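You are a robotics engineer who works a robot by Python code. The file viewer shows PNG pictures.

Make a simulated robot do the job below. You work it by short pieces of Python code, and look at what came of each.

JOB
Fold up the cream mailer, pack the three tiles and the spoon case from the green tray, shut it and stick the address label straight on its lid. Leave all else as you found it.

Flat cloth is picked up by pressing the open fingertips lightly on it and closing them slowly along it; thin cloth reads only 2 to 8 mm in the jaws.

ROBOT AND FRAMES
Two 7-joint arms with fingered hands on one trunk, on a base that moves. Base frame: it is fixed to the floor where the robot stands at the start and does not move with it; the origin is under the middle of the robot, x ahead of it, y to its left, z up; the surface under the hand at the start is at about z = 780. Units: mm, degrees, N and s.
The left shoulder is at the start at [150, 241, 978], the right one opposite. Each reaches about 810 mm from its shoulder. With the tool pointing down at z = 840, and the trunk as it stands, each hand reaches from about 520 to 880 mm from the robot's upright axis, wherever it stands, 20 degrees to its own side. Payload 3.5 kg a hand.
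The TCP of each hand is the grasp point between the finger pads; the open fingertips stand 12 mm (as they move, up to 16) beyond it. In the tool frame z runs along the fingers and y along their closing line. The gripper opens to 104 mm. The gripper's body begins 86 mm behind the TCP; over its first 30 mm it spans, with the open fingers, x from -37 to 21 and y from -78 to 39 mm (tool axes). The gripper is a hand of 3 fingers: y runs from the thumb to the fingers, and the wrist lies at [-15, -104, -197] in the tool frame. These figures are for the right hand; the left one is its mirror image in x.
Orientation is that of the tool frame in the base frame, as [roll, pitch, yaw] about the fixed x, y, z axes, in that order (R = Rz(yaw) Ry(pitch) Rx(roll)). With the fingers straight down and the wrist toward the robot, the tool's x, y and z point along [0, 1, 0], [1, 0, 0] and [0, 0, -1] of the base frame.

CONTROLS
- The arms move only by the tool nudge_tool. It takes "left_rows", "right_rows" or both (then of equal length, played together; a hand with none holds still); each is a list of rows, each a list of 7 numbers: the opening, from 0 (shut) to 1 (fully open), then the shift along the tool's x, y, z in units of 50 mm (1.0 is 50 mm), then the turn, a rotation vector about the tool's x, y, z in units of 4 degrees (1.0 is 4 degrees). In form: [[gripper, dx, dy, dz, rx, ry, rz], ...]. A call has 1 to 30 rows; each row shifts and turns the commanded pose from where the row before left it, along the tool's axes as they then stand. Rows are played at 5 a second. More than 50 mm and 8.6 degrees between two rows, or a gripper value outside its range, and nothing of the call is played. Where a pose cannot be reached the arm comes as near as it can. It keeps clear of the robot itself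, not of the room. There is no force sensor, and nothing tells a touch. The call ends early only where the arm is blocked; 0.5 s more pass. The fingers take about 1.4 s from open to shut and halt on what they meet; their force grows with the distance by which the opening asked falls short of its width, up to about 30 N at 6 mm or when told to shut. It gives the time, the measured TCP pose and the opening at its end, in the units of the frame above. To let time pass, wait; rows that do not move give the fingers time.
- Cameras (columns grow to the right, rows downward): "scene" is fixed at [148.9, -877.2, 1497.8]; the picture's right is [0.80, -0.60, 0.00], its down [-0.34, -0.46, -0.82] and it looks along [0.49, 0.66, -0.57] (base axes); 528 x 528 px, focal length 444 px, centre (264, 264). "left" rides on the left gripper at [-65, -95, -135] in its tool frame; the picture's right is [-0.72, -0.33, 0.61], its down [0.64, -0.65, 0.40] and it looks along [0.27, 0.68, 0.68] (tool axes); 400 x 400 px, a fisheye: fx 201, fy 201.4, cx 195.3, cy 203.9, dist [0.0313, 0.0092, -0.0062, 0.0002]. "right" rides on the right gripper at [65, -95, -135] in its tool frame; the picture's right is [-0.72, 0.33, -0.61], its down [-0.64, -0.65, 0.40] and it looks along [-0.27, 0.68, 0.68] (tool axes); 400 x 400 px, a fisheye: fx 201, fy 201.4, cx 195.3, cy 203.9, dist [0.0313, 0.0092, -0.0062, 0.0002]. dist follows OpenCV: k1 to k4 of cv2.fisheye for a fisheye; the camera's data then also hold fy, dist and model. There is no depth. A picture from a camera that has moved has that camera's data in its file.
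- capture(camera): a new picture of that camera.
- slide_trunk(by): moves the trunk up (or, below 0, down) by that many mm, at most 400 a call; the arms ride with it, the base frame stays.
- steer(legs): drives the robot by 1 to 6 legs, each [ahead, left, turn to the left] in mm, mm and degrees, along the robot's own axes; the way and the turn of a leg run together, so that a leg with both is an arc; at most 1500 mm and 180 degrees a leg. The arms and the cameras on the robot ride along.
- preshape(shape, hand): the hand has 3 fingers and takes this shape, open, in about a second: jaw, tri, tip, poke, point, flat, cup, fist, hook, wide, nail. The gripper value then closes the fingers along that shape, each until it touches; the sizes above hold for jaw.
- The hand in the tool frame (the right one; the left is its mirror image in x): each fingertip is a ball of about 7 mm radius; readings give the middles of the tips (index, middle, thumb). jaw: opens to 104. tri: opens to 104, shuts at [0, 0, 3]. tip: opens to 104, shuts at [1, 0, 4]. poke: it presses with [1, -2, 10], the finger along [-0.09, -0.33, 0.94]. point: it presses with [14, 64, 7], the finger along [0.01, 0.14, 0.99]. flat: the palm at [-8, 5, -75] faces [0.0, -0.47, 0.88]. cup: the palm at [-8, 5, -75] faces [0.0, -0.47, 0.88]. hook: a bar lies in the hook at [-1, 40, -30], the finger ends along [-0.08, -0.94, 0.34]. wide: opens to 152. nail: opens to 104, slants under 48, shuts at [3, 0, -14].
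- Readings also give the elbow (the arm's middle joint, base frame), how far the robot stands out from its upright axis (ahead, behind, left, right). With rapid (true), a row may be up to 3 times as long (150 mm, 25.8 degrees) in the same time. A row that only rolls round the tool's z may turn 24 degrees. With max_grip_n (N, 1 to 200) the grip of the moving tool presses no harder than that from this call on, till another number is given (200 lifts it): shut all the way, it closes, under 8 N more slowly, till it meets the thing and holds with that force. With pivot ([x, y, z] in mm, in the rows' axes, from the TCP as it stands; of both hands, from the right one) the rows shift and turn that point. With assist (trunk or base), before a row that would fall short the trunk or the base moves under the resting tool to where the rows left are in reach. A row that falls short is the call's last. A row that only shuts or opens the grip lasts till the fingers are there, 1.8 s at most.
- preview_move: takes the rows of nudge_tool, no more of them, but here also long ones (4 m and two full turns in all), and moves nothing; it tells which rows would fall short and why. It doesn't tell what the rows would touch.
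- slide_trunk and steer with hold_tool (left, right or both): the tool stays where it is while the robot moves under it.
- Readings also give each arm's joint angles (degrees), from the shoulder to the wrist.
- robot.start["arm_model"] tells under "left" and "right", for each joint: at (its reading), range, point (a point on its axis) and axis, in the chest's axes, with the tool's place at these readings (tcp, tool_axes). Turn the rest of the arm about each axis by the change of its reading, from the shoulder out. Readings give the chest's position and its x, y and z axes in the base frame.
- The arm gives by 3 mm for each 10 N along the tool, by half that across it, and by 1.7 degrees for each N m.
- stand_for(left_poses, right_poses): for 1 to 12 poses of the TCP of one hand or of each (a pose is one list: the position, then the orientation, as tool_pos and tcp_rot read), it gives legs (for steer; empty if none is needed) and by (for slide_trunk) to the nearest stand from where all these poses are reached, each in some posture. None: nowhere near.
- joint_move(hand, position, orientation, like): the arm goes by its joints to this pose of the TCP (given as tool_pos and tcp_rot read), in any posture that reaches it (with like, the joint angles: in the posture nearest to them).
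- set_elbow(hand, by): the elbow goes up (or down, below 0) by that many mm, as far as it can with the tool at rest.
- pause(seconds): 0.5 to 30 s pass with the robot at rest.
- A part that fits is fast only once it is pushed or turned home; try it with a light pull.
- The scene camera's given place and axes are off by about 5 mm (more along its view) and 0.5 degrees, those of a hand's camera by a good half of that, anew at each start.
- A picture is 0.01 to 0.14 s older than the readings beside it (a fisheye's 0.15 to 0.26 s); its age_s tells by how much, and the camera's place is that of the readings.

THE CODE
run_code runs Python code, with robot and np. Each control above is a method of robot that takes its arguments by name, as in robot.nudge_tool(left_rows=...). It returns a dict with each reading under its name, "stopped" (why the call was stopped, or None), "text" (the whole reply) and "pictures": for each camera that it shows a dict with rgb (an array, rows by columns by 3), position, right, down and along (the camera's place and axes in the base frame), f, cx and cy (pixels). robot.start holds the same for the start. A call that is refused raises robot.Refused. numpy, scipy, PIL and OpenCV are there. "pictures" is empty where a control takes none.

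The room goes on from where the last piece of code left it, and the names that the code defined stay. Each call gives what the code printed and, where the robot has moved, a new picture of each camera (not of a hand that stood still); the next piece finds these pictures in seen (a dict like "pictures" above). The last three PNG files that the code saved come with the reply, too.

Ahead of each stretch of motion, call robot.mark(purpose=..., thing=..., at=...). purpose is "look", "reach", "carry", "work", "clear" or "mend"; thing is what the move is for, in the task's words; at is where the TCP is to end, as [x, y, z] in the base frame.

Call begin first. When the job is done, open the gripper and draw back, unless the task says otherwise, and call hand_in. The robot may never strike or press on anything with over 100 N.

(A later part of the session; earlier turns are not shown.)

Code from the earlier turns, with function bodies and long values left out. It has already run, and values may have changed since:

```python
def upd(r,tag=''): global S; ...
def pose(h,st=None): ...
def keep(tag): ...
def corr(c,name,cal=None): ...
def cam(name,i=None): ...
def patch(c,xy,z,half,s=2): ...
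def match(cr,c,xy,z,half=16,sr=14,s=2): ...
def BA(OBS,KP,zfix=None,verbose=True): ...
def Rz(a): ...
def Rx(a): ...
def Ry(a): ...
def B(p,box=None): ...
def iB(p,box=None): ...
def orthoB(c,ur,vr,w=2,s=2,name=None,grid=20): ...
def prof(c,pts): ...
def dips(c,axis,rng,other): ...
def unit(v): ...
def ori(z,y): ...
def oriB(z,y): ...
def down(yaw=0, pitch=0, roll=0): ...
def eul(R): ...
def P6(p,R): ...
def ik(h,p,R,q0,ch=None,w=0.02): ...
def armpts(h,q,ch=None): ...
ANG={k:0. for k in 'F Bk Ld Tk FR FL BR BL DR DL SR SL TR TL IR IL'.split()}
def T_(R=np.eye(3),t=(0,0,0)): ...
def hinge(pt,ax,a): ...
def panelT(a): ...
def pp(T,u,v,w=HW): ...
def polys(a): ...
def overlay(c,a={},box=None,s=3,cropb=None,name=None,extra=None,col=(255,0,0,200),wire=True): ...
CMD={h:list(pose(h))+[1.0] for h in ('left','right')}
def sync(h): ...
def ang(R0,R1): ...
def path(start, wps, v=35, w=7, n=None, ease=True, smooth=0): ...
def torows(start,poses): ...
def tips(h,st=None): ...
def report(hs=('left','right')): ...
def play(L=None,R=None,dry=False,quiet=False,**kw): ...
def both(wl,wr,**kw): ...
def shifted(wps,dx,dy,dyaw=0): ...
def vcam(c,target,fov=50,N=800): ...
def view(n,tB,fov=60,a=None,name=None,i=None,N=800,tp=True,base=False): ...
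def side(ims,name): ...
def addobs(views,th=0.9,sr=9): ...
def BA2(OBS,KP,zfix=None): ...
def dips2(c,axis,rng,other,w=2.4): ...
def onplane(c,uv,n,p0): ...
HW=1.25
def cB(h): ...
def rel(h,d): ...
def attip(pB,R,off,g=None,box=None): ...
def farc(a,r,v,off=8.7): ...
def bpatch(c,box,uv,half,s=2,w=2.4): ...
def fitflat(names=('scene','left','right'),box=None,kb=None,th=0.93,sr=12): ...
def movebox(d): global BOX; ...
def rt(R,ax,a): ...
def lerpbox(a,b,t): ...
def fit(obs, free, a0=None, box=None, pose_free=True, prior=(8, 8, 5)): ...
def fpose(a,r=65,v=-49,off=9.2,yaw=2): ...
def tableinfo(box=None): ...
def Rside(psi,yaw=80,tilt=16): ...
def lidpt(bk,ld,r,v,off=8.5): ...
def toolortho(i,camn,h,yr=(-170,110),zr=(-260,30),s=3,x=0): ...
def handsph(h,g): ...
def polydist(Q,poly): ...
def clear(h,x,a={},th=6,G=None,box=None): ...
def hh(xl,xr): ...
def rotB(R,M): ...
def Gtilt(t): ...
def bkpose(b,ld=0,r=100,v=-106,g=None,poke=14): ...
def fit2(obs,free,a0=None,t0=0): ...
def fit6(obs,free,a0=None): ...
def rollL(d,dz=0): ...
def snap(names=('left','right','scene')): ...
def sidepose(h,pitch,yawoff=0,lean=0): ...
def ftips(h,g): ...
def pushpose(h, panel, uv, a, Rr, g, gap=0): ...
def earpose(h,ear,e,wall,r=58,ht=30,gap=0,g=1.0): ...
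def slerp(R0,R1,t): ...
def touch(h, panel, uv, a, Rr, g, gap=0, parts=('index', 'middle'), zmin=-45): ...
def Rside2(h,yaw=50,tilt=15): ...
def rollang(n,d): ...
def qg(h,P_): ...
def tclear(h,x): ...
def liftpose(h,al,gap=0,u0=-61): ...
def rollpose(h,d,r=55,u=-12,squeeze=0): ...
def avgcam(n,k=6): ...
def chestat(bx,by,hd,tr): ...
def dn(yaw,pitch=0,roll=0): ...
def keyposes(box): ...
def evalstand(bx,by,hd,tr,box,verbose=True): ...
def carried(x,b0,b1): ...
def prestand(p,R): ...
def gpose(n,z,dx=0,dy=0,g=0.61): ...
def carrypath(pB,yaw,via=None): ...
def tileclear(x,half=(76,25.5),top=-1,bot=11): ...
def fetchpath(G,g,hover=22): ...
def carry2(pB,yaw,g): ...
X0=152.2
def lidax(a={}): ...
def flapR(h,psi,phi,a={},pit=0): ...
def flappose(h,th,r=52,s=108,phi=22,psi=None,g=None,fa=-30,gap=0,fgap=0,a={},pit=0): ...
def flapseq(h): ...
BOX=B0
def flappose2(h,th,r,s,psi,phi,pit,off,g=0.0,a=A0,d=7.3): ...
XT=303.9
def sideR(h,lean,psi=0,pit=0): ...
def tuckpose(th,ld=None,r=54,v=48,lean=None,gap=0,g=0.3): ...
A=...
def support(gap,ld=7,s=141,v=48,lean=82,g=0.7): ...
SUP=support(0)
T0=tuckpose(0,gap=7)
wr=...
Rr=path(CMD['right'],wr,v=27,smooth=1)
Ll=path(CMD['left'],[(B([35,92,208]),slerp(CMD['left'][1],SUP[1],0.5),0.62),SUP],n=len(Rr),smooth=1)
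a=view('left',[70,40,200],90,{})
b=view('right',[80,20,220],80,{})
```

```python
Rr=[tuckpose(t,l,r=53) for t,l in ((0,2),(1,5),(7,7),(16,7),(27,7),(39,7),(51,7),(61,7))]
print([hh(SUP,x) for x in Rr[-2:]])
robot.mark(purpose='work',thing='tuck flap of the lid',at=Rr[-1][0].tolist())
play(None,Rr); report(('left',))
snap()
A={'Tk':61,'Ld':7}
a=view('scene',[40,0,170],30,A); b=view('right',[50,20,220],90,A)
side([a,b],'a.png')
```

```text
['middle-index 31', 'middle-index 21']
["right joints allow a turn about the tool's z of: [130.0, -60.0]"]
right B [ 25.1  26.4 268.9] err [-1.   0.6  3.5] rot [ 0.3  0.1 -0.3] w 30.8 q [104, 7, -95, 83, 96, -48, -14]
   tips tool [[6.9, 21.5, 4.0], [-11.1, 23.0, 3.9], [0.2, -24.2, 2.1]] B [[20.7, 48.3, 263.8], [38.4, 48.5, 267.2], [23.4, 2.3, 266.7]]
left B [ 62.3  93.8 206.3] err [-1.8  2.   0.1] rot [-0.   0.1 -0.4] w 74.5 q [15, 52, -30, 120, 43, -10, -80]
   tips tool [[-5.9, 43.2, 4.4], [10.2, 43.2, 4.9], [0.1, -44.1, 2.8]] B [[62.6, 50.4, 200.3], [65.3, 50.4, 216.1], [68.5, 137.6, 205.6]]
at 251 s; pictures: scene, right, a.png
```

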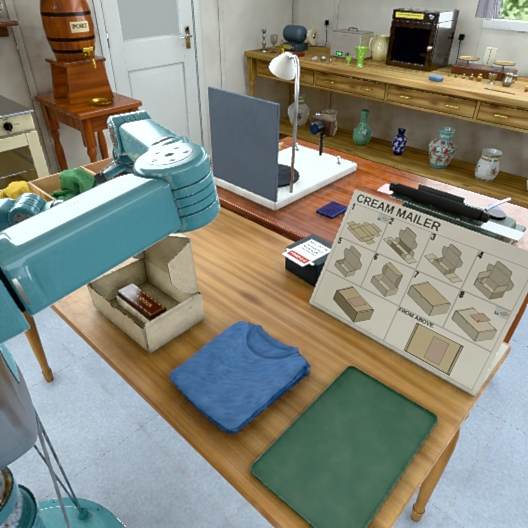

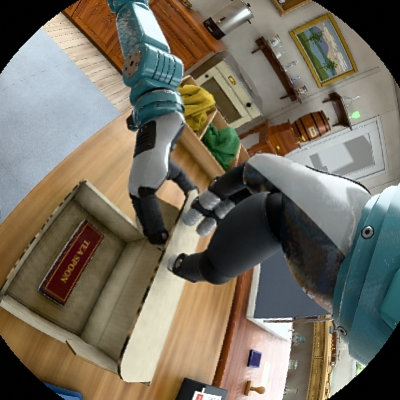

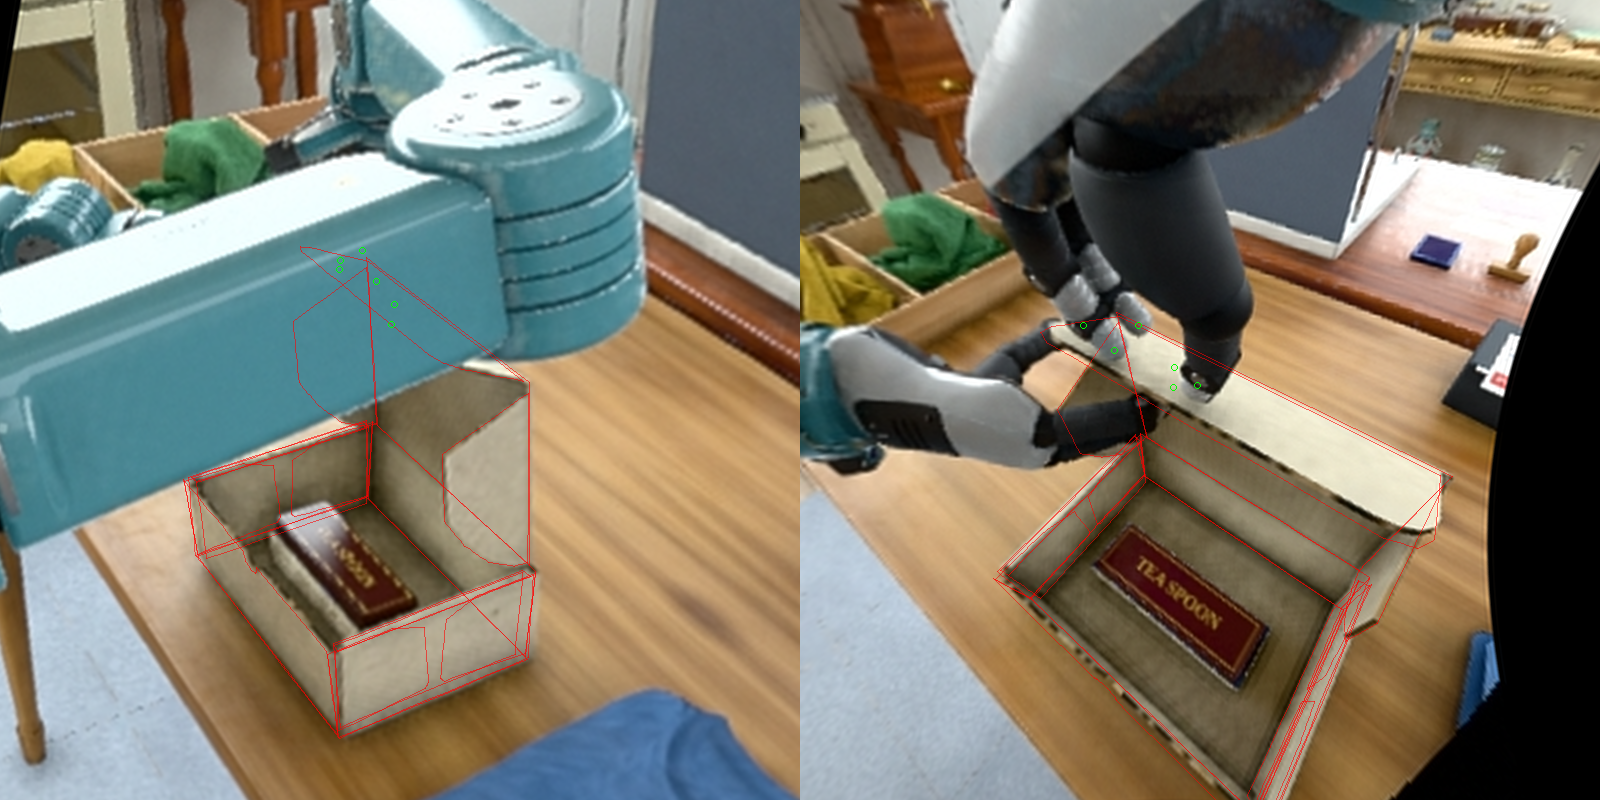

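```python
seq=[(61,7),(62,7),(64,8),(69,9),(76,11),(83,14),(89,18),(93,23)]
Rr=[tuckpose(t,l,r=r_) for (t,l),r_ in zip(seq,(53,53,52,52,51,50,50,50))]
LW8=[B([-25,185,240]),sideR('left',35,0,8),0.35]
Ll=path(CMD['left'],[(B([-8,96,208]),sideR('left',76,0,4),0.62),(B([-26,135,218]),sideR('left',58,0,6),0.5),LW8],n=8,smooth=1)
for (t,ld),l,r in zip(seq,Ll,Rr):
    A={'Tk':t,'Ld':ld}; print(A,iB(l[0]).round(0),iB(r[0]).round(0),clear('left',l,A,th=14),'|',hh(l,r))
print(max(ang(a[1],b[1]) for a,b in zip([CMD['left']]+Ll,Ll)))
play(Ll,Rr,dry=True)
```

```text
{'Tk': 61, 'Ld': 7} [ 39.  93. 207.] [ 26.  26. 265.] Tk:middle[z4]14 | middle-index 25
{'Tk': 62, 'Ld': 7} [ 10.  98. 208.] [ 25.  26. 265.]  | middle-index 28
{'Tk': 64, 'Ld': 8} [-11. 109. 211.] [ 22.  26. 261.]  | middle-index 35
{'Tk': 69, 'Ld': 9} [-20. 125. 216.] [ 16.  26. 256.]  | middle-index 40
{'Tk': 76, 'Ld': 11} [-25. 142. 222.] [  8.  26. 246.] Tk:middle[z4]14 | middle-index 39
{'Tk': 83, 'Ld': 14} [-26. 159. 229.] [ -1.  26. 234.]  | middle-index 39
{'Tk': 89, 'Ld': 18} [-25. 174. 235.] [-12.  26. 222.]  | middle-middle 45
{'Tk': 93, 'Ld': 23} [-25. 185. 240.] [-24.  26. 209.]  | middle-middle 55
7.939717125381805
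preview 8 rows: every row is in reach
left fingertips at the last pose, as now bent (base frame): [[353.0, 86.0, 1020.0], [367.0, 89.0, 1029.0], [348.0, 173.0, 1014.0]]
right fingertips at the last pose, as now bent (base frame): [[373.0, -6.0, 985.0], [388.0, -3.0, 994.0], [384.0, -51.0, 990.0]]
at 251 s; pictures: scene
```

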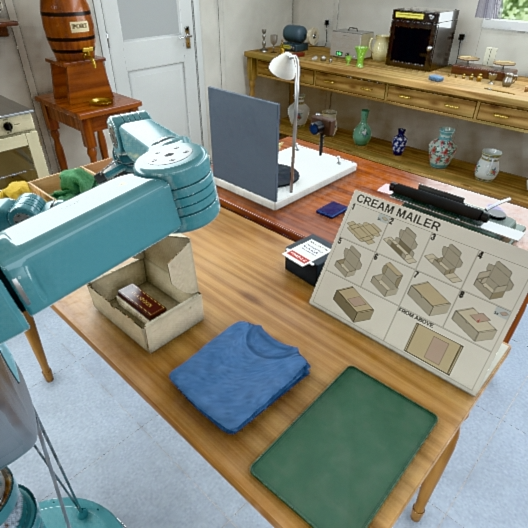

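```python
robot.mark(purpose='work',thing='tuck flap and lid',at=Rr[-1][0].tolist())
play(qg('left',Ll),Rr)
snap()
A={'Tk':93,'Ld':23}
a=view('scene',[20,0,140],30,A); b=view('left',[10,60,160],85,A)
side([a,b],'a.png'); view('right',[20,-20,150],95,A,'b.png')
```

```text
["left joints allow a turn about the tool's z of: [190.0, -70.0]", "right joints allow a turn about the tool's z of: [90.0, -110.0]"]
left B [-24.9 188.  241.1] err [-0.5  3.   1.1] rot [-0.3 -0.2 -0.2] w 36.8 q [14, 83, -12, 122, 113, -42, -85]
   tips tool [[-5.8, 25.4, 4.4], [11.1, 26.0, 4.1], [-0.1, -26.9, 2.8]] B [[-29.3, 162.3, 237.2], [-15.7, 161.7, 247.3], [-21.1, 214.2, 235.6]]
right B [-26.8  25.2 211.3] err [-2.8 -1.1  1.9] rot [ 0.4 -0.2  0.1] w 31.3 q [103, 8, -106, 107, 49, -46, 25]
   tips tool [[5.7, 22.7, 4.2], [-11.1, 23.0, 3.9], [0.2, -24.2, 2.1]] B [[-28.3, 48.1, 205.0], [-13.6, 47.3, 213.3], [-27.6, 1.0, 209.2]]
at 253 s; pictures: scene, right, left, a.png, b.png
```

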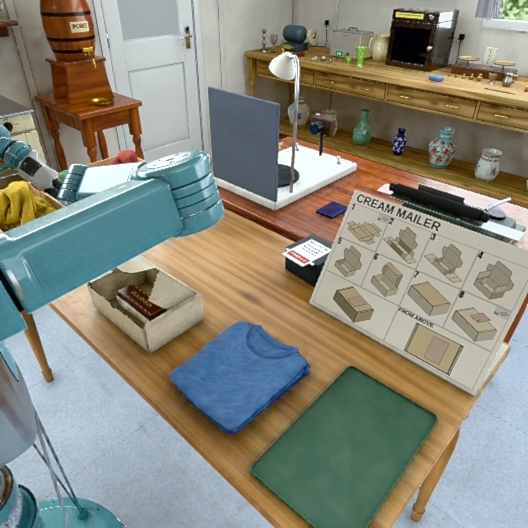

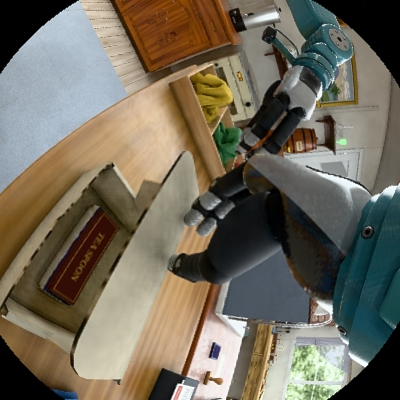

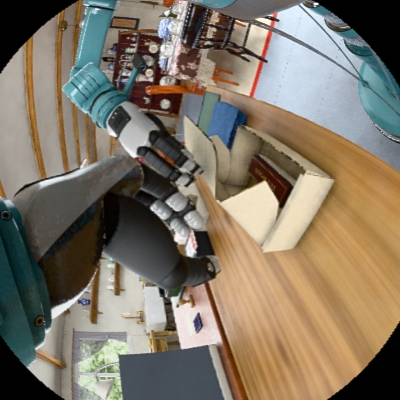

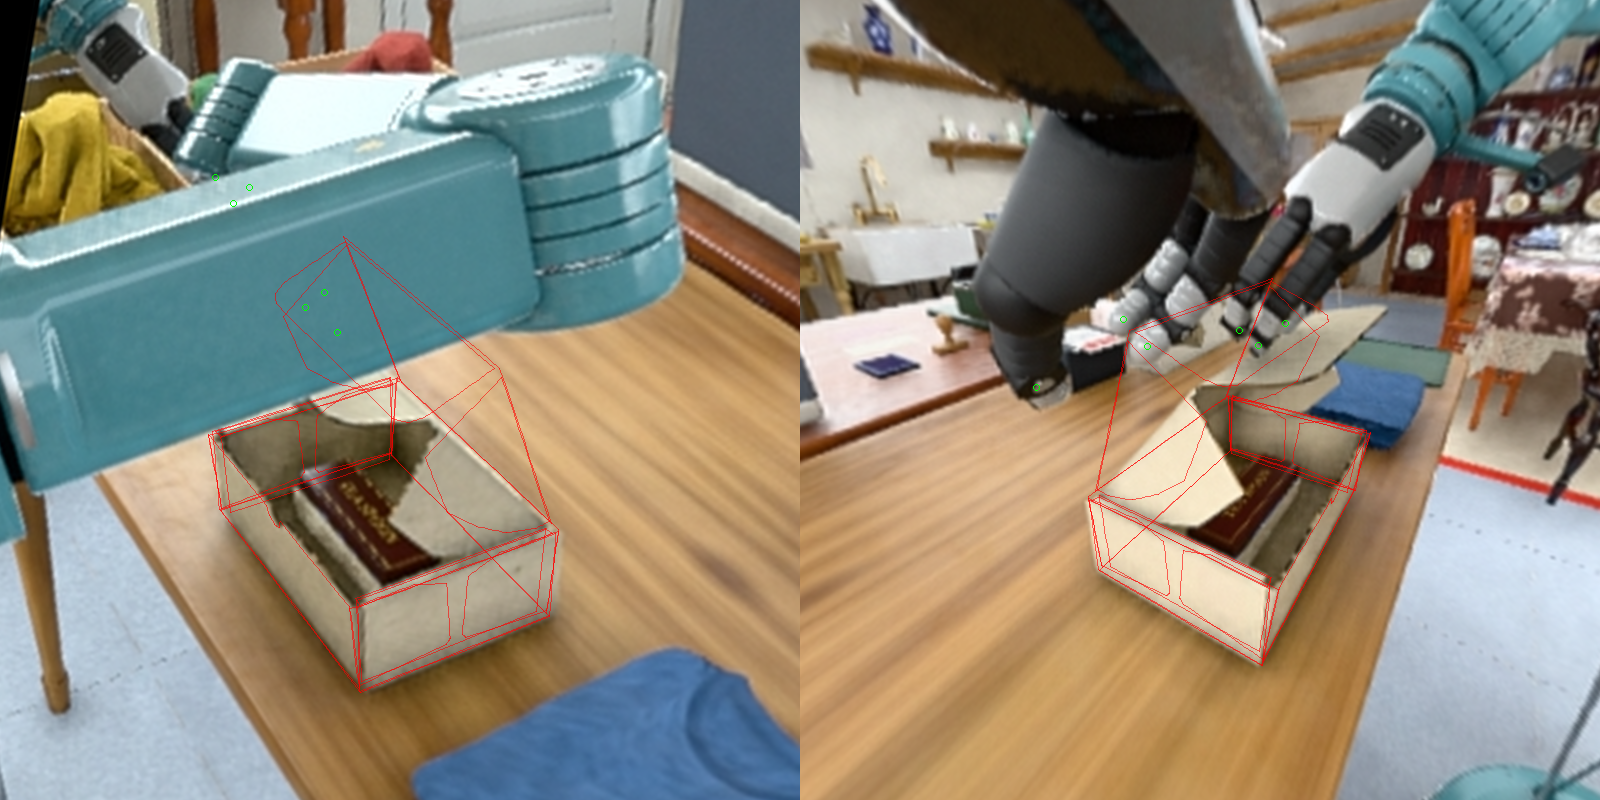

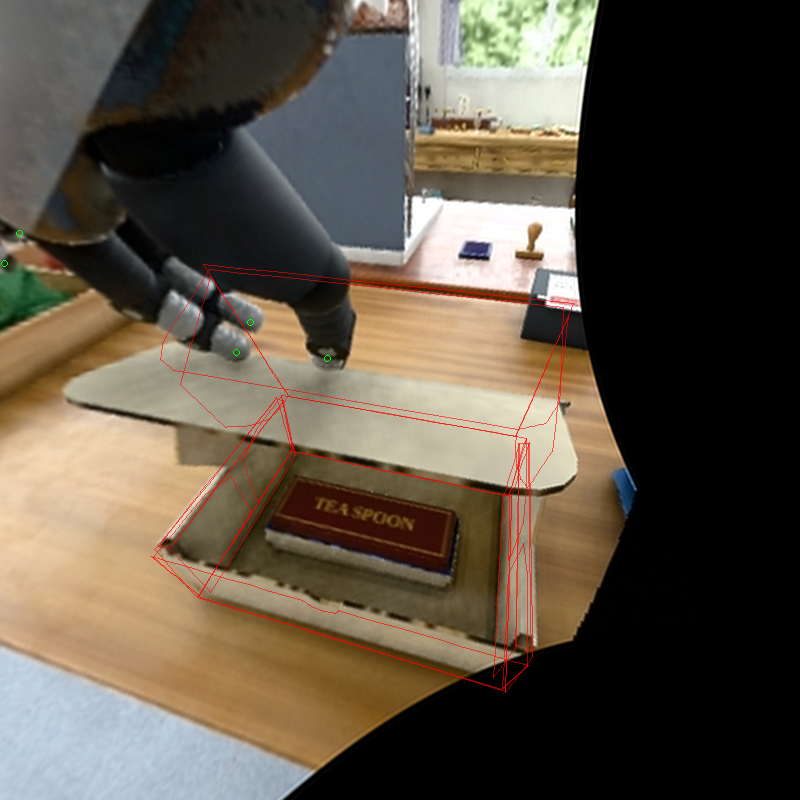

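```python
keep('lid50')
obs=[('left',(397,390),'Ld',(XT,105.3,HW)),('left',(443,495),'DL',(274,172,HW)),('scene',(390,520),'DR',(274,-172,HW)),('scene',(436,425),'Ld',(XT,-105.3,HW)),
     ('right',(568,404),'Ld',(XT,-105.3,HW)),('right',(66,397),'Tk',(369,96,HW)),('right',(570,483),'Tk',(369,-96,HW)),('left',(585,308),'Tk',(369,-96,HW)),
     ('left',(465,664),'floor',(-77.5,117,0)),('left',(298,572),'floor',(77.5,117,0)),('scene',(366,690),'floor',(-77.5,-117,0)),('scene',(552,618),'floor',(77.5,-117,0)),('scene',(222,508),'floor',(-77.5,117,0))]
bx,A=fit(obs,['Ld','Tk','DR','DL'],{'Ld':50,'Tk':28})
BOX=bx; A={k:A[k] for k in('Ld','Tk')}
a=view('scene',[20,0,100],26,A); b=view('left',[0,60,120],70,A)
side([a,b],'a.png'); view('right',[0,-20,130],95,A,'b.png')
T=panelT(A)['Tk']; print(((iB(tips('right'))-T[:3,3])@T[:3,:3]-[XT,0,HW]).round(1))
```

```text
shift [ 2.  -0.7  1.1] {'Ld': 44.3, 'Tk': 34.8, 'DR': 94.3, 'DL': 91.7} res [0.8 0.6 0.3 0.7 0.5 3.5 4.1 1.5 1.4 0.1 1.  1.  1.3]
[[ 15.3  49.4 -10.2]
 [  3.3  48.4 -21.9]
 [ 16.6   2.3 -14.2]]
at 253 s; pictures: a.png, b.png
```

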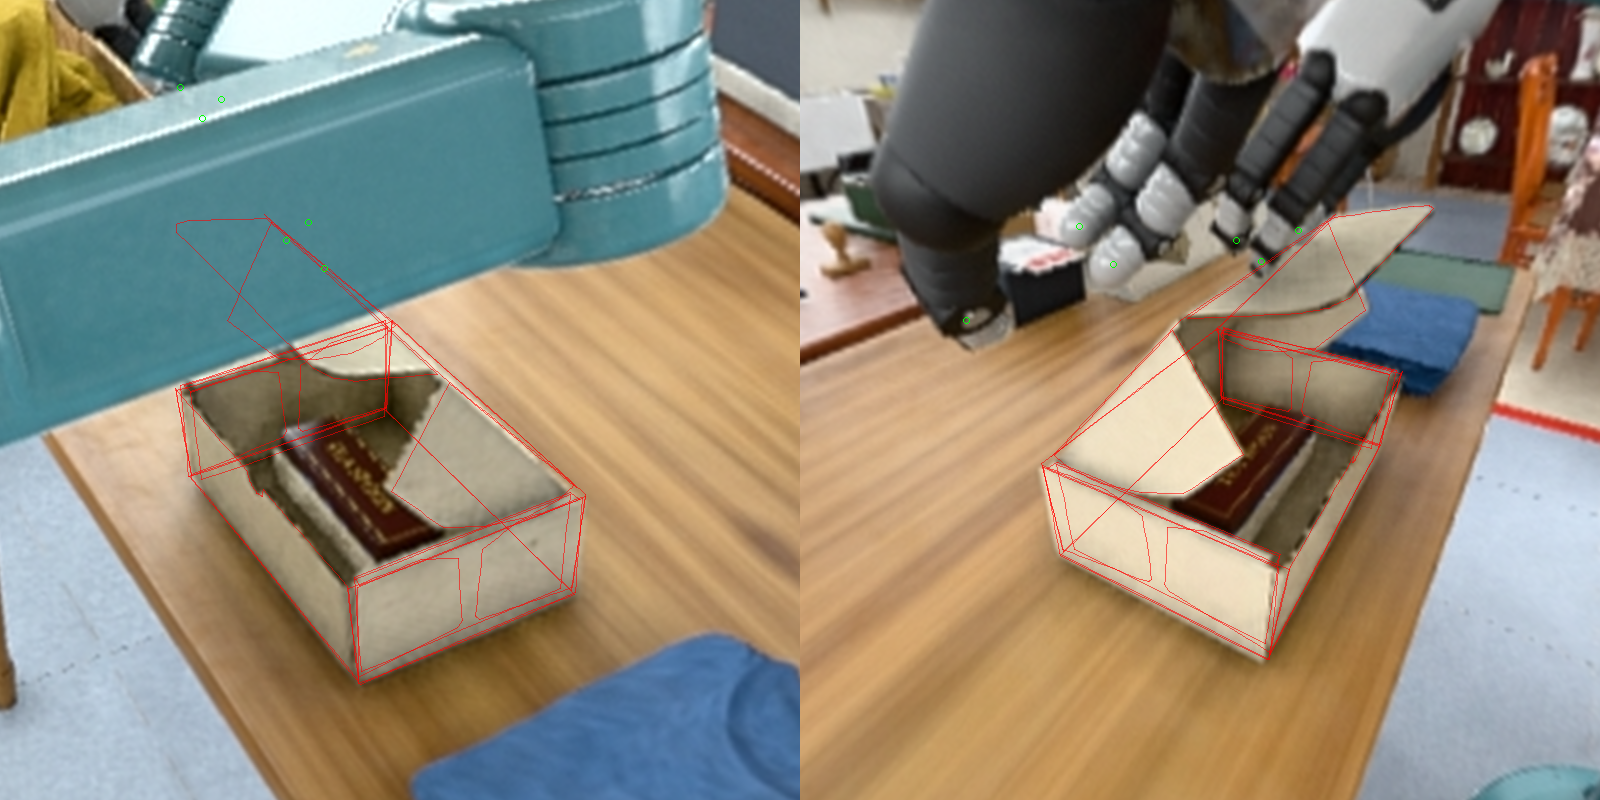

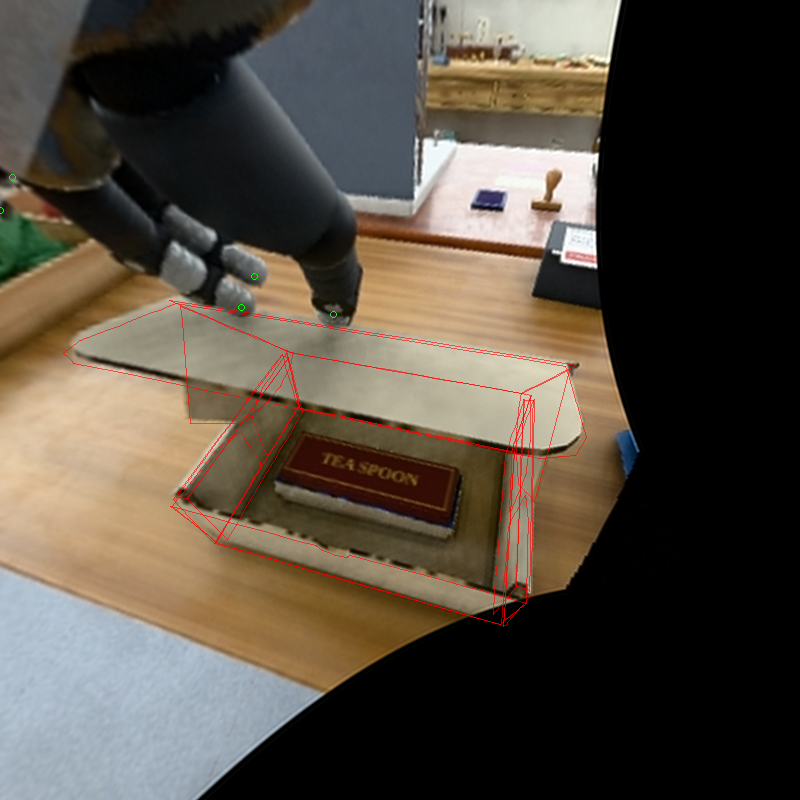

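```python
ANG.update({'Ld':44.3,'Tk':34.8,'DR':92,'DL':92.5})
def lidR(ld,p,yw):
    o,es,ev,en=lidax({'Ld':ld}); c,s=np.cos(np.radians(yw)),np.sin(np.radians(yw)); m=-ev*c-es*s
    cp,sp=np.cos(np.radians(p)),np.sin(np.radians(p)); z=m*cp+en*sp; y=-en*cp+m*sp
    return Rz(BOX['yaw'])@np.column_stack([np.cross(y,z),y,z])
def lidpose(ld,s,v,p,yw,g,gap=0):
    T=panelT({'Ld':ld})['Ld']; R=lidR(ld,p,yw); tp=ftips('left',g); nW=Rz(BOX['yaw'])@T[:3,2]; d=tp@R.T@nW
    return list(attip(pp(T,X0+s,v,HW-8.3-gap-(d.max()-d.mean())),R,tp.mean(0),g))
def tuckpose(th,ld=None,r=54,v=22,lean=None,gap=0,g=0.3):
    ld=ANG['Ld'] if ld is None else ld
    lean=np.interp(th+ld,[79,145,170],[28,50,62]) if lean is None else lean
    return touch('right','Tk',(XT+r,v),{'Tk':th,'Ld':ld},sideR('right',lean,-4,0),g,gap,parts=('index','middle','thumb'))
def lidco(x,h='left',a={}):
    T=panelT(a)['Ld']; t=7+52*x[2]; tp=np.vstack([ftips(h,x[2]),[0,-t,3]]); return ((iB(tp@x[1].T+x[0])-T[:3,3])@T[:3,:3]-[X0,0,HW]).round(0).tolist()
GR=lidpose(44.3,91,66,18,28,0.75,1.5); print(iB(GR[0]).round(0),lidco(GR),clear('left',GR,th=15),clear('left',GR,{'Tk':103},th=15),'wrist',iB(GR[0]+GR[1]@[15,-104,-197]).round(0))
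GO=lidpose(44.3,91,66,18,28,0.86,7); GO0=[GO[0]-GO[1][:,2]*58,GO[1],0.86]
print(lidco(GO),clear('left',GO,th=15),lidco(GO0),clear('left',GO0,th=25))
Ll=path(CMD['left'],[(GO0[0]+[0,10,12],slerp(CMD['left'][1],GO[1],0.85),0.8),GO0,GO],v=20,w=8,smooth=1)
for l in Ll: print(iB(l[0]).round(0),clear('left',l,th=14),hh(l,CMD['right']))
for th in (35,50,65,80,92,101):
    x=tuckpose(th); print(th,iB(x[0]).round(0),clear('right',x,{'Tk':th},th=10),hh(GR,x))
play(Ll+[GR],[CMD['right']]*len(Ll)+[tuckpose(35),tuckpose(70),tuckpose(101),tuckpose(101,72)],dry=True)
```

```text
[ -9.  81. 133.] [[99.0, 62.0, -10.0], [83.0, 70.0, -10.0], [107.0, 91.0, 77.0]] DL:index[z-49]13 DL:thumb[z-10]2 Ld:index[z4]2 Ld:middle[z4]2 DL:index[z-49]13 DL:thumb[z-10]2 Ld:index[z4]2 Ld:middle[z4]2 Tk:thumb[z-24]15 wrist [-96. 281. 177.]
[[99.0, 62.0, -15.0], [83.0, 70.0, -15.0], [109.0, 94.0, 83.0]] DL:thumb[z-10]5 Ld:index[z4]7 Ld:middle[z4]7 [[125.0, 111.0, -33.0], [109.0, 118.0, -33.0], [134.0, 142.0, 65.0]] 
[-22. 183. 236.]  middle-middle 52
[-21. 180. 231.]  middle-middle 50
[-20. 175. 224.]  index-middle 46
[-19. 171. 218.]  index-middle 43
[-18. 166. 212.]  index-middle 41
[-16. 162. 206.]  index-middle 40
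[-15. 157. 200.]  index-middle 42
[-14. 153. 193.]  index-middle 45
[-13. 148. 187.]  index-middle 48
[-12. 144. 181.]  index-middle 51
[-11. 139. 175.]  index-middle 54
[-12. 132. 168.]  index-middle 57
[-12. 121. 159.]  index-middle 56
[-11. 106. 149.] DL:thumb[z3]9 index-middle 51
[-10.  92. 140.] DL:thumb[z3]4 Ld:index[z4]11 Ld:middle[z4]11 index-middle 49
[-10.  82. 133.] DL:thumb[z-10]5 Ld:index[z4]7 Ld:middle[z4]7 index-middle 48
35 [-71.  -0. 221.] Tk:index[z4]0 Tk:thumb[z3]3 index-middle 99
50 [-77.  -0. 205.] Tk:index[z4]0 Tk:middle[z4]9 Tk:thumb[z3]3 index-middle 96
65 [-78.  -0. 189.] Tk:index[z4]0 Tk:middle[z4]6 Tk:thumb[z3]3 index-middle 91
80 [-74.  -0. 172.] Tk:index[z4]0 Tk:middle[z4]3 Tk:thumb[z3]3 thumb-index 79
92 [-69.  -0. 161.] Tk:index[z4]0 Tk:middle[z4]1 Tk:thumb[z3]3 thumb-index 71
101 [-63.  -0. 153.] Tk:index[z4]1 Tk:middle[z4]0 Tk:thumb[z3]3 thumb-index 65
preview 20 rows: every row is in reach
left fingertips at the last pose, as now bent (base frame): [[407.0, 20.0, 929.0], [415.0, 30.0, 918.0], [364.0, 29.0, 899.0]]
right fingertips at the last pose, as now bent (base frame): [[324.0, -44.0, 855.0], [332.0, -43.0, 870.0], [333.0, -90.0, 861.0]]
at 253 s; pictures: scene
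```

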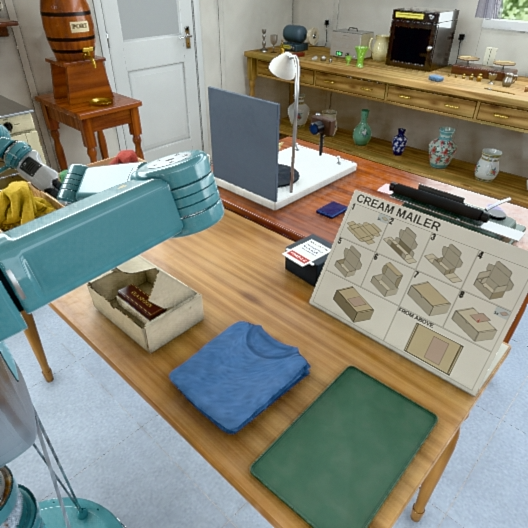

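```python
GO=lidpose(44.3,83,61,18,28,0.84,5)
o,es,ev,en=lidax(); m=Rz(BOX['yaw'])@(-ev*np.cos(np.radians(28))-es*np.sin(np.radians(28))); nW=Rz(BOX['yaw'])@en
GO0=[GO[0]-m*62,GO[1],0.84]
Ll=path(CMD['left'],[(GO0[0]-m*8-nW*6,slerp(CMD['left'][1],GO[1],0.88),0.8),GO0,GO],v=20,w=8.3,smooth=1)
print(lidco(GO),[clear('left',l,th=8) for l in Ll[-5:]],min(float(hh(l,CMD['right']).split()[1]) for l in Ll))
robot.mark(purpose='reach',thing='side of the lid, to hold it while the tuck is folded',at=GO[0].tolist())
play(qg('left',Ll))
snap()
a=view('scene',[20,20,110],26,{}); b=view('left',[0,90,120],75,{})
side([a,b],'a.png')
T=panelT({})['Ld']; print(((iB(tips('left'))-T[:3,3])@T[:3,:3]-[X0,0,HW]).round(1))
```

```text
[[91.0, 57.0, -13.0], [75.0, 65.0, -13.0], [100.0, 88.0, 83.0]] ['Ld:index[z4]7', 'DL:middle[z4]7 Ld:index[z4]5 Ld:middle[z4]5', 'Ld:index[z4]5 Ld:middle[z4]5', 'DL:thumb[z-4]7 Ld:index[z4]5 Ld:middle[z4]5', 'DL:thumb[z-23]2 Ld:index[z4]5 Ld:middle[z4]5'] 41.0
["left joints allow a turn about the tool's z of: [140.0, -20.0]"]
left B [ -4.5  78.6 127. ] err [0.2 1.8 0.5] rot [-0.2 -0.1 -0.2] w 88.7 q [11, 47, -25, 97, 134, -33, -52]
   tips tool [[-6.2, 51.2, 4.7], [11.5, 49.8, 3.4], [0.1, -52.3, 3.3]] B [[34.1, 57.7, 154.6], [43.0, 67.4, 142.6], [-47.0, 90.1, 98.7]]
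[[ 90.3  57.7 -14.3]
 [ 75.4  67.4 -13.4]
 [100.1  90.1  83.7]]
at 257 s; pictures: scene, left, a.png
```

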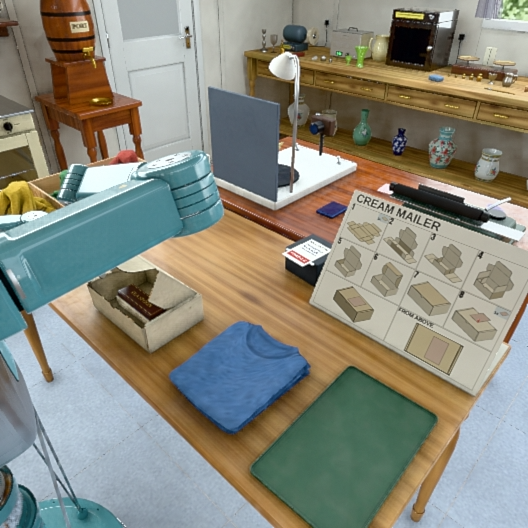

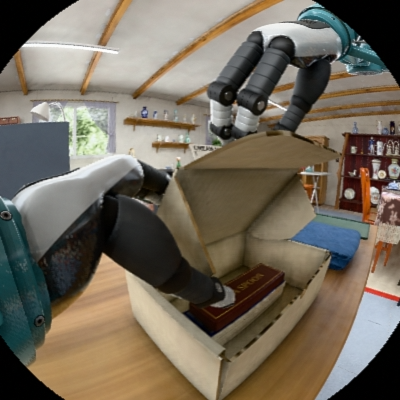

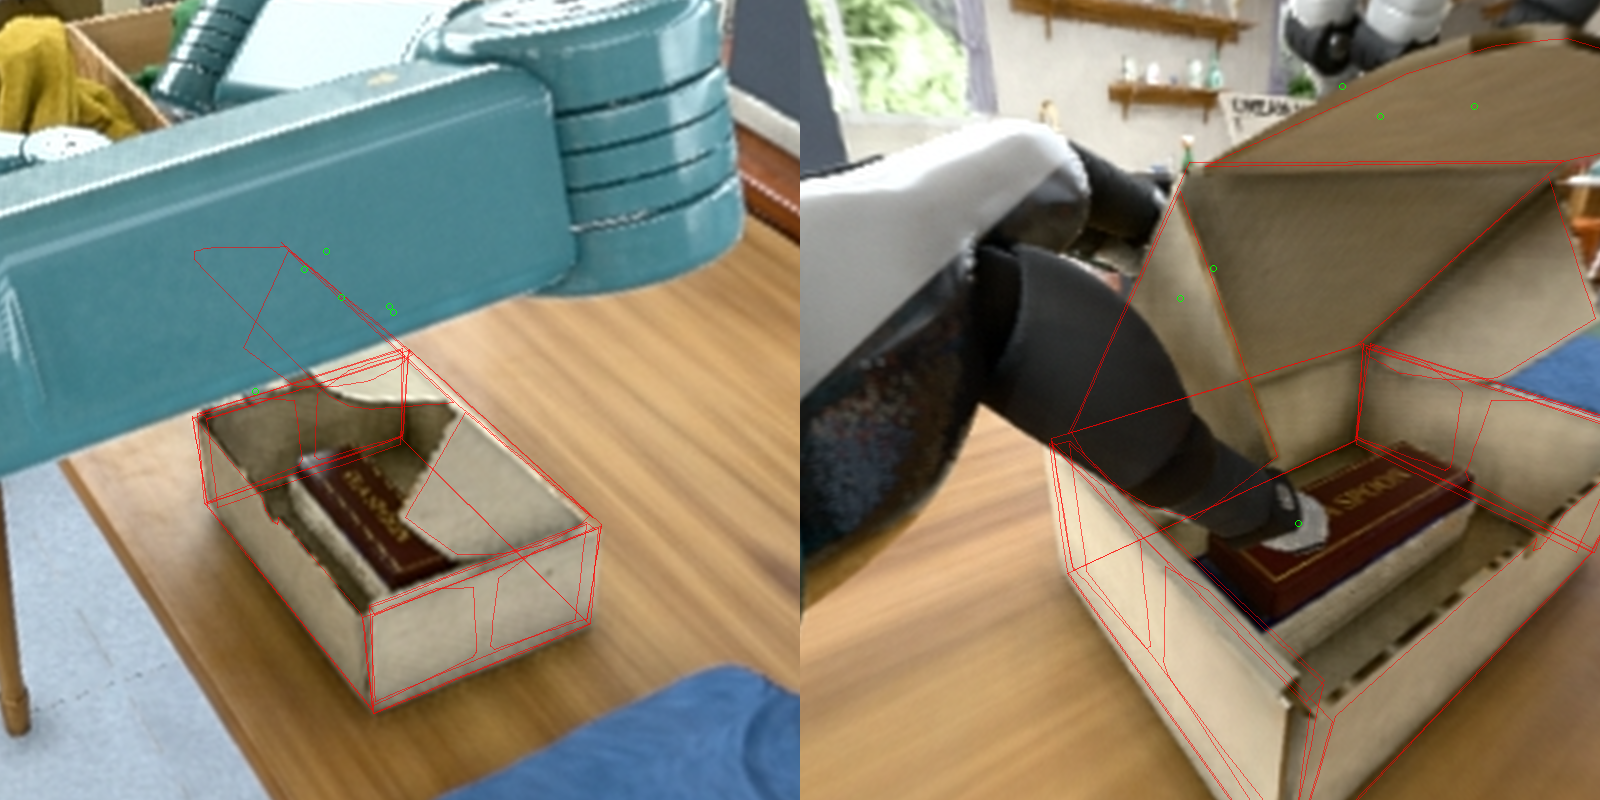

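```python
Rr=[tuckpose(t,l,r=r_,v=v_) for t,l,r_,v_ in ((34,44,28,40),(35,44.5,44,30),(42,45.5,53,23),(53,46.5,54,22),(65,46.5,54,22),(77,46.5,54,22),(88,46.5,53,22),(96,46,52,22),(102,45,52,22))]
robot.mark(purpose='work',thing='tuck flap of the lid',at=Rr[-1][0].tolist())
play(None,Rr); report(('left',))
snap()
A={'Tk':102,'Ld':45}
a=view('scene',[0,0,110],26,A); b=view('left',[-30,60,120],85,A)
side([a,b],'a.png'); view('right',[-30,-20,110],95,A,'b.png')
```

```text
["right joints allow a turn about the tool's z of: [30.0, -140.0]"]
right B [-64.5  -0.8 154.3] err [-2.1 -1.   1.8] rot [0.2 0.1 0.4] w 31.7 q [88, 8, -116, 121, 4, -69, 36]
   tips tool [[5.7, 22.7, 4.2], [-11.1, 23.0, 3.9], [0.2, -24.2, 2.1]] B [[-63.4, 21.9, 147.3], [-53.0, 21.5, 160.5], [-64.5, -25.0, 152.7]]
left B [ -4.6  78.8 127.2] err [-0.   2.   0.7] rot [-0.1  0.  -0.2] w 88.4 q [11, 47, -25, 97, 134, -33, -52]
   tips tool [[-6.2, 51.2, 4.7], [11.5, 49.8, 3.4], [0.1, -51.0, 2.8]] B [[34.0, 57.9, 154.7], [42.9, 67.6, 142.7], [-46.2, 90.5, 99.9]]
at 259 s; pictures: scene, right, a.png, b.png
```

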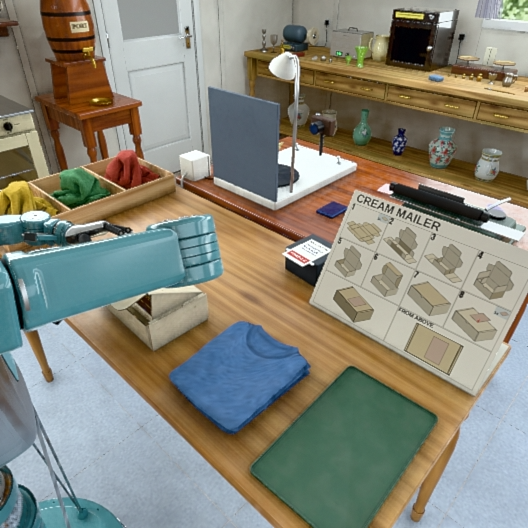

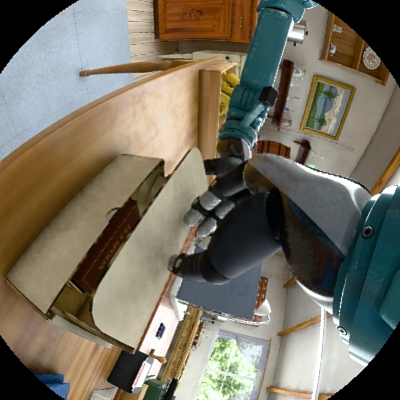

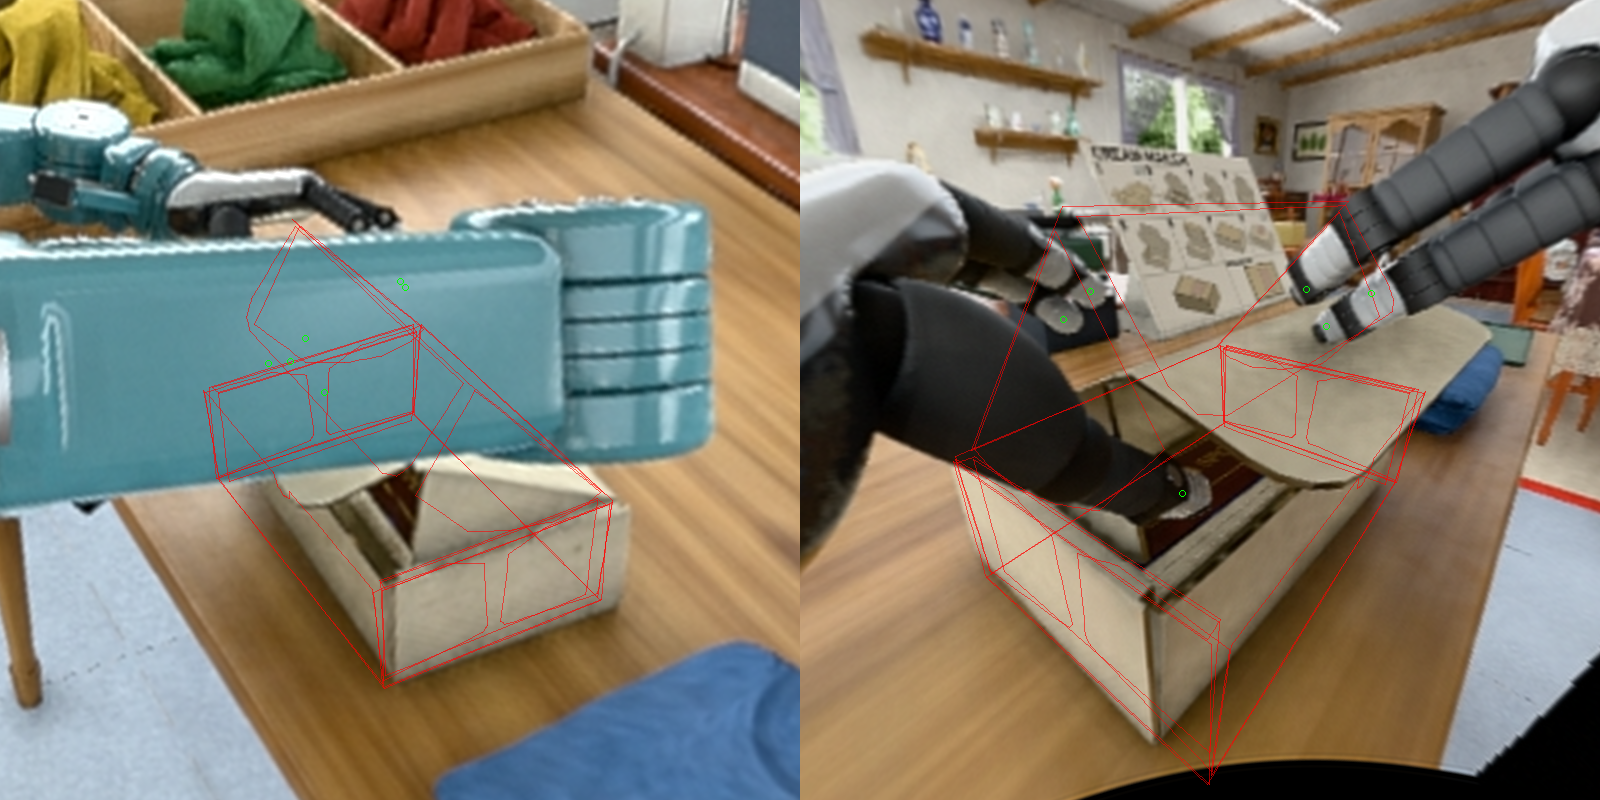

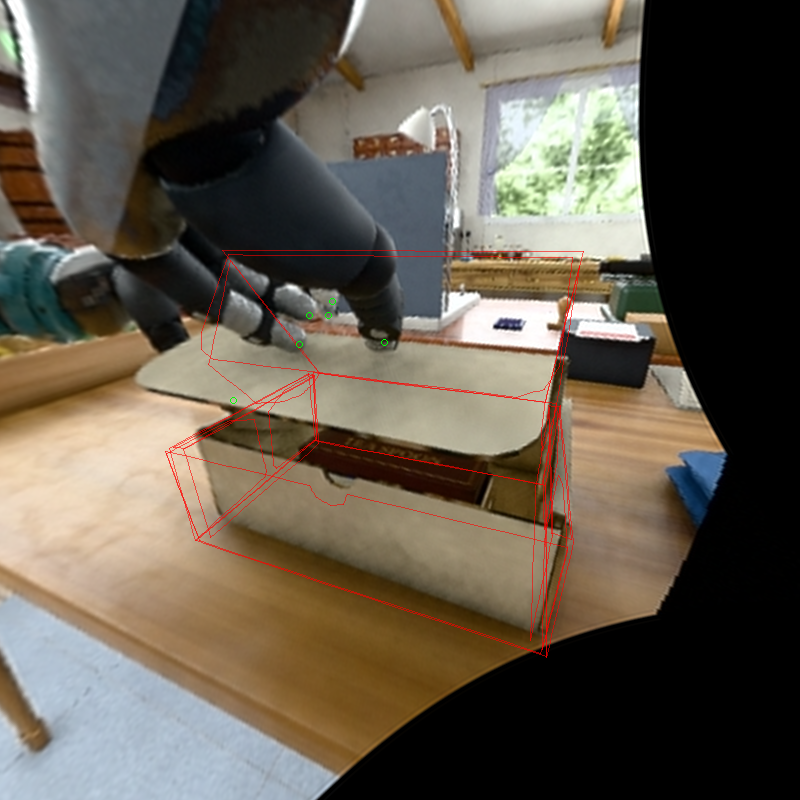

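```python
keep('slid')
obs=[('left',(354,742),'floor',(-78.5,117,0)),('left',(183,568),'floor',(77.5,117,0)),('scene',(400,680),'floor',(-77.5,-117,0)),('scene',(619,605),'floor',(77.5,-117,0)),
     ('right',(218,512),'floor',(-78.5,115,0)),('right',(540,635),'floor',(-78.5,-115,0)),
     ('scene',(414,470),'Ld',(XT,-105.3,HW)),('right',(567,357),'Ld',(XT,-105.3,HW)),('left',(318,378),'Ld',(XT,105.3,HW)),
     ('right',(137,380),'Tk',(369,96,HW)),('right',(535,448),'Tk',(369,-96,HW)),('left',(690,335),'Tk',(369,-96,HW)),('left',(520,487),'Tk',(369,96,HW)),
     ('right',(197,433),'F',(-153.5,113.6,HW)),('right',(556,527),'F',(-153.5,-113.6,HW)),('left',(358,608),'F',(-153.5,113.6,HW))]
bx,A=fit(obs,['Ld','Tk','F'],{'Ld':70,'Tk':45},prior=(30,30,15))
BOX=bx; ANG.update({k:float(A[k]) for k in('Ld','Tk','F')})
a=view('scene',[0,0,80],24,{}); b=view('left',[-30,60,100],85,{})
side([a,b],'a.png'); view('right',[-30,-20,100],85,{},'b.png')
T=panelT({})['Tk']; print(((iB(tips('right'))-T[:3,3])@T[:3,:3]-[XT,0,HW]).round(1))
T=panelT({})['Ld']; print(((iB(tips('left'))-T[:3,3])@T[:3,:3]-[X0,0,HW]).round(1)); print(clear('left',CMD['left'],th=12)); report()
```

```text
shift [16.5 -2.7 -3.3] {'Ld': 67.6, 'Tk': 37.4, 'F': 86.6} res [2.4 8.3 0.7 0.5 5.7 2.  2.8 4.  2.3 0.6 4.4 4.8 1.  0.7 2.  1.9]
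[[ 25.2  20.   -9.6]
 [ 12.5  20.2 -20.6]
 [ 22.6 -26.9 -14.7]]
[[ 95.3  61.5 -40.2]
 [ 82.5  71.7 -33.2]
 [144.2  89.5  45.3]]
DL:thumb[z-10]11
left B [-25.7  80.2 127.2] err [-0.   2.   0.7] rot [-0.1  0.  -0.2] w 88.4 q [11, 47, -25, 97, 134, -33, -52]
   tips tool [[-6.2, 51.2, 4.7], [11.5, 49.8, 3.4], [0.1, -51.0, 2.8]] B [[14.0, 61.5, 154.7], [22.4, 71.7, 142.7], [-67.8, 89.5, 99.9]]
right B [-80.9  -2.7 154.3] err [-2.1 -1.   1.8] rot [0.2 0.1 0.4] w 31.7 q [88, 8, -116, 121, 4, -69, 36]
   tips tool [[5.7, 22.7, 4.2], [-11.1, 23.0, 3.9], [0.2, -24.2, 2.1]] B [[-81.1, 20.0, 147.3], [-70.8, 20.2, 160.5], [-79.6, -26.9, 152.7]]
at 259 s; pictures: a.png, b.png
```

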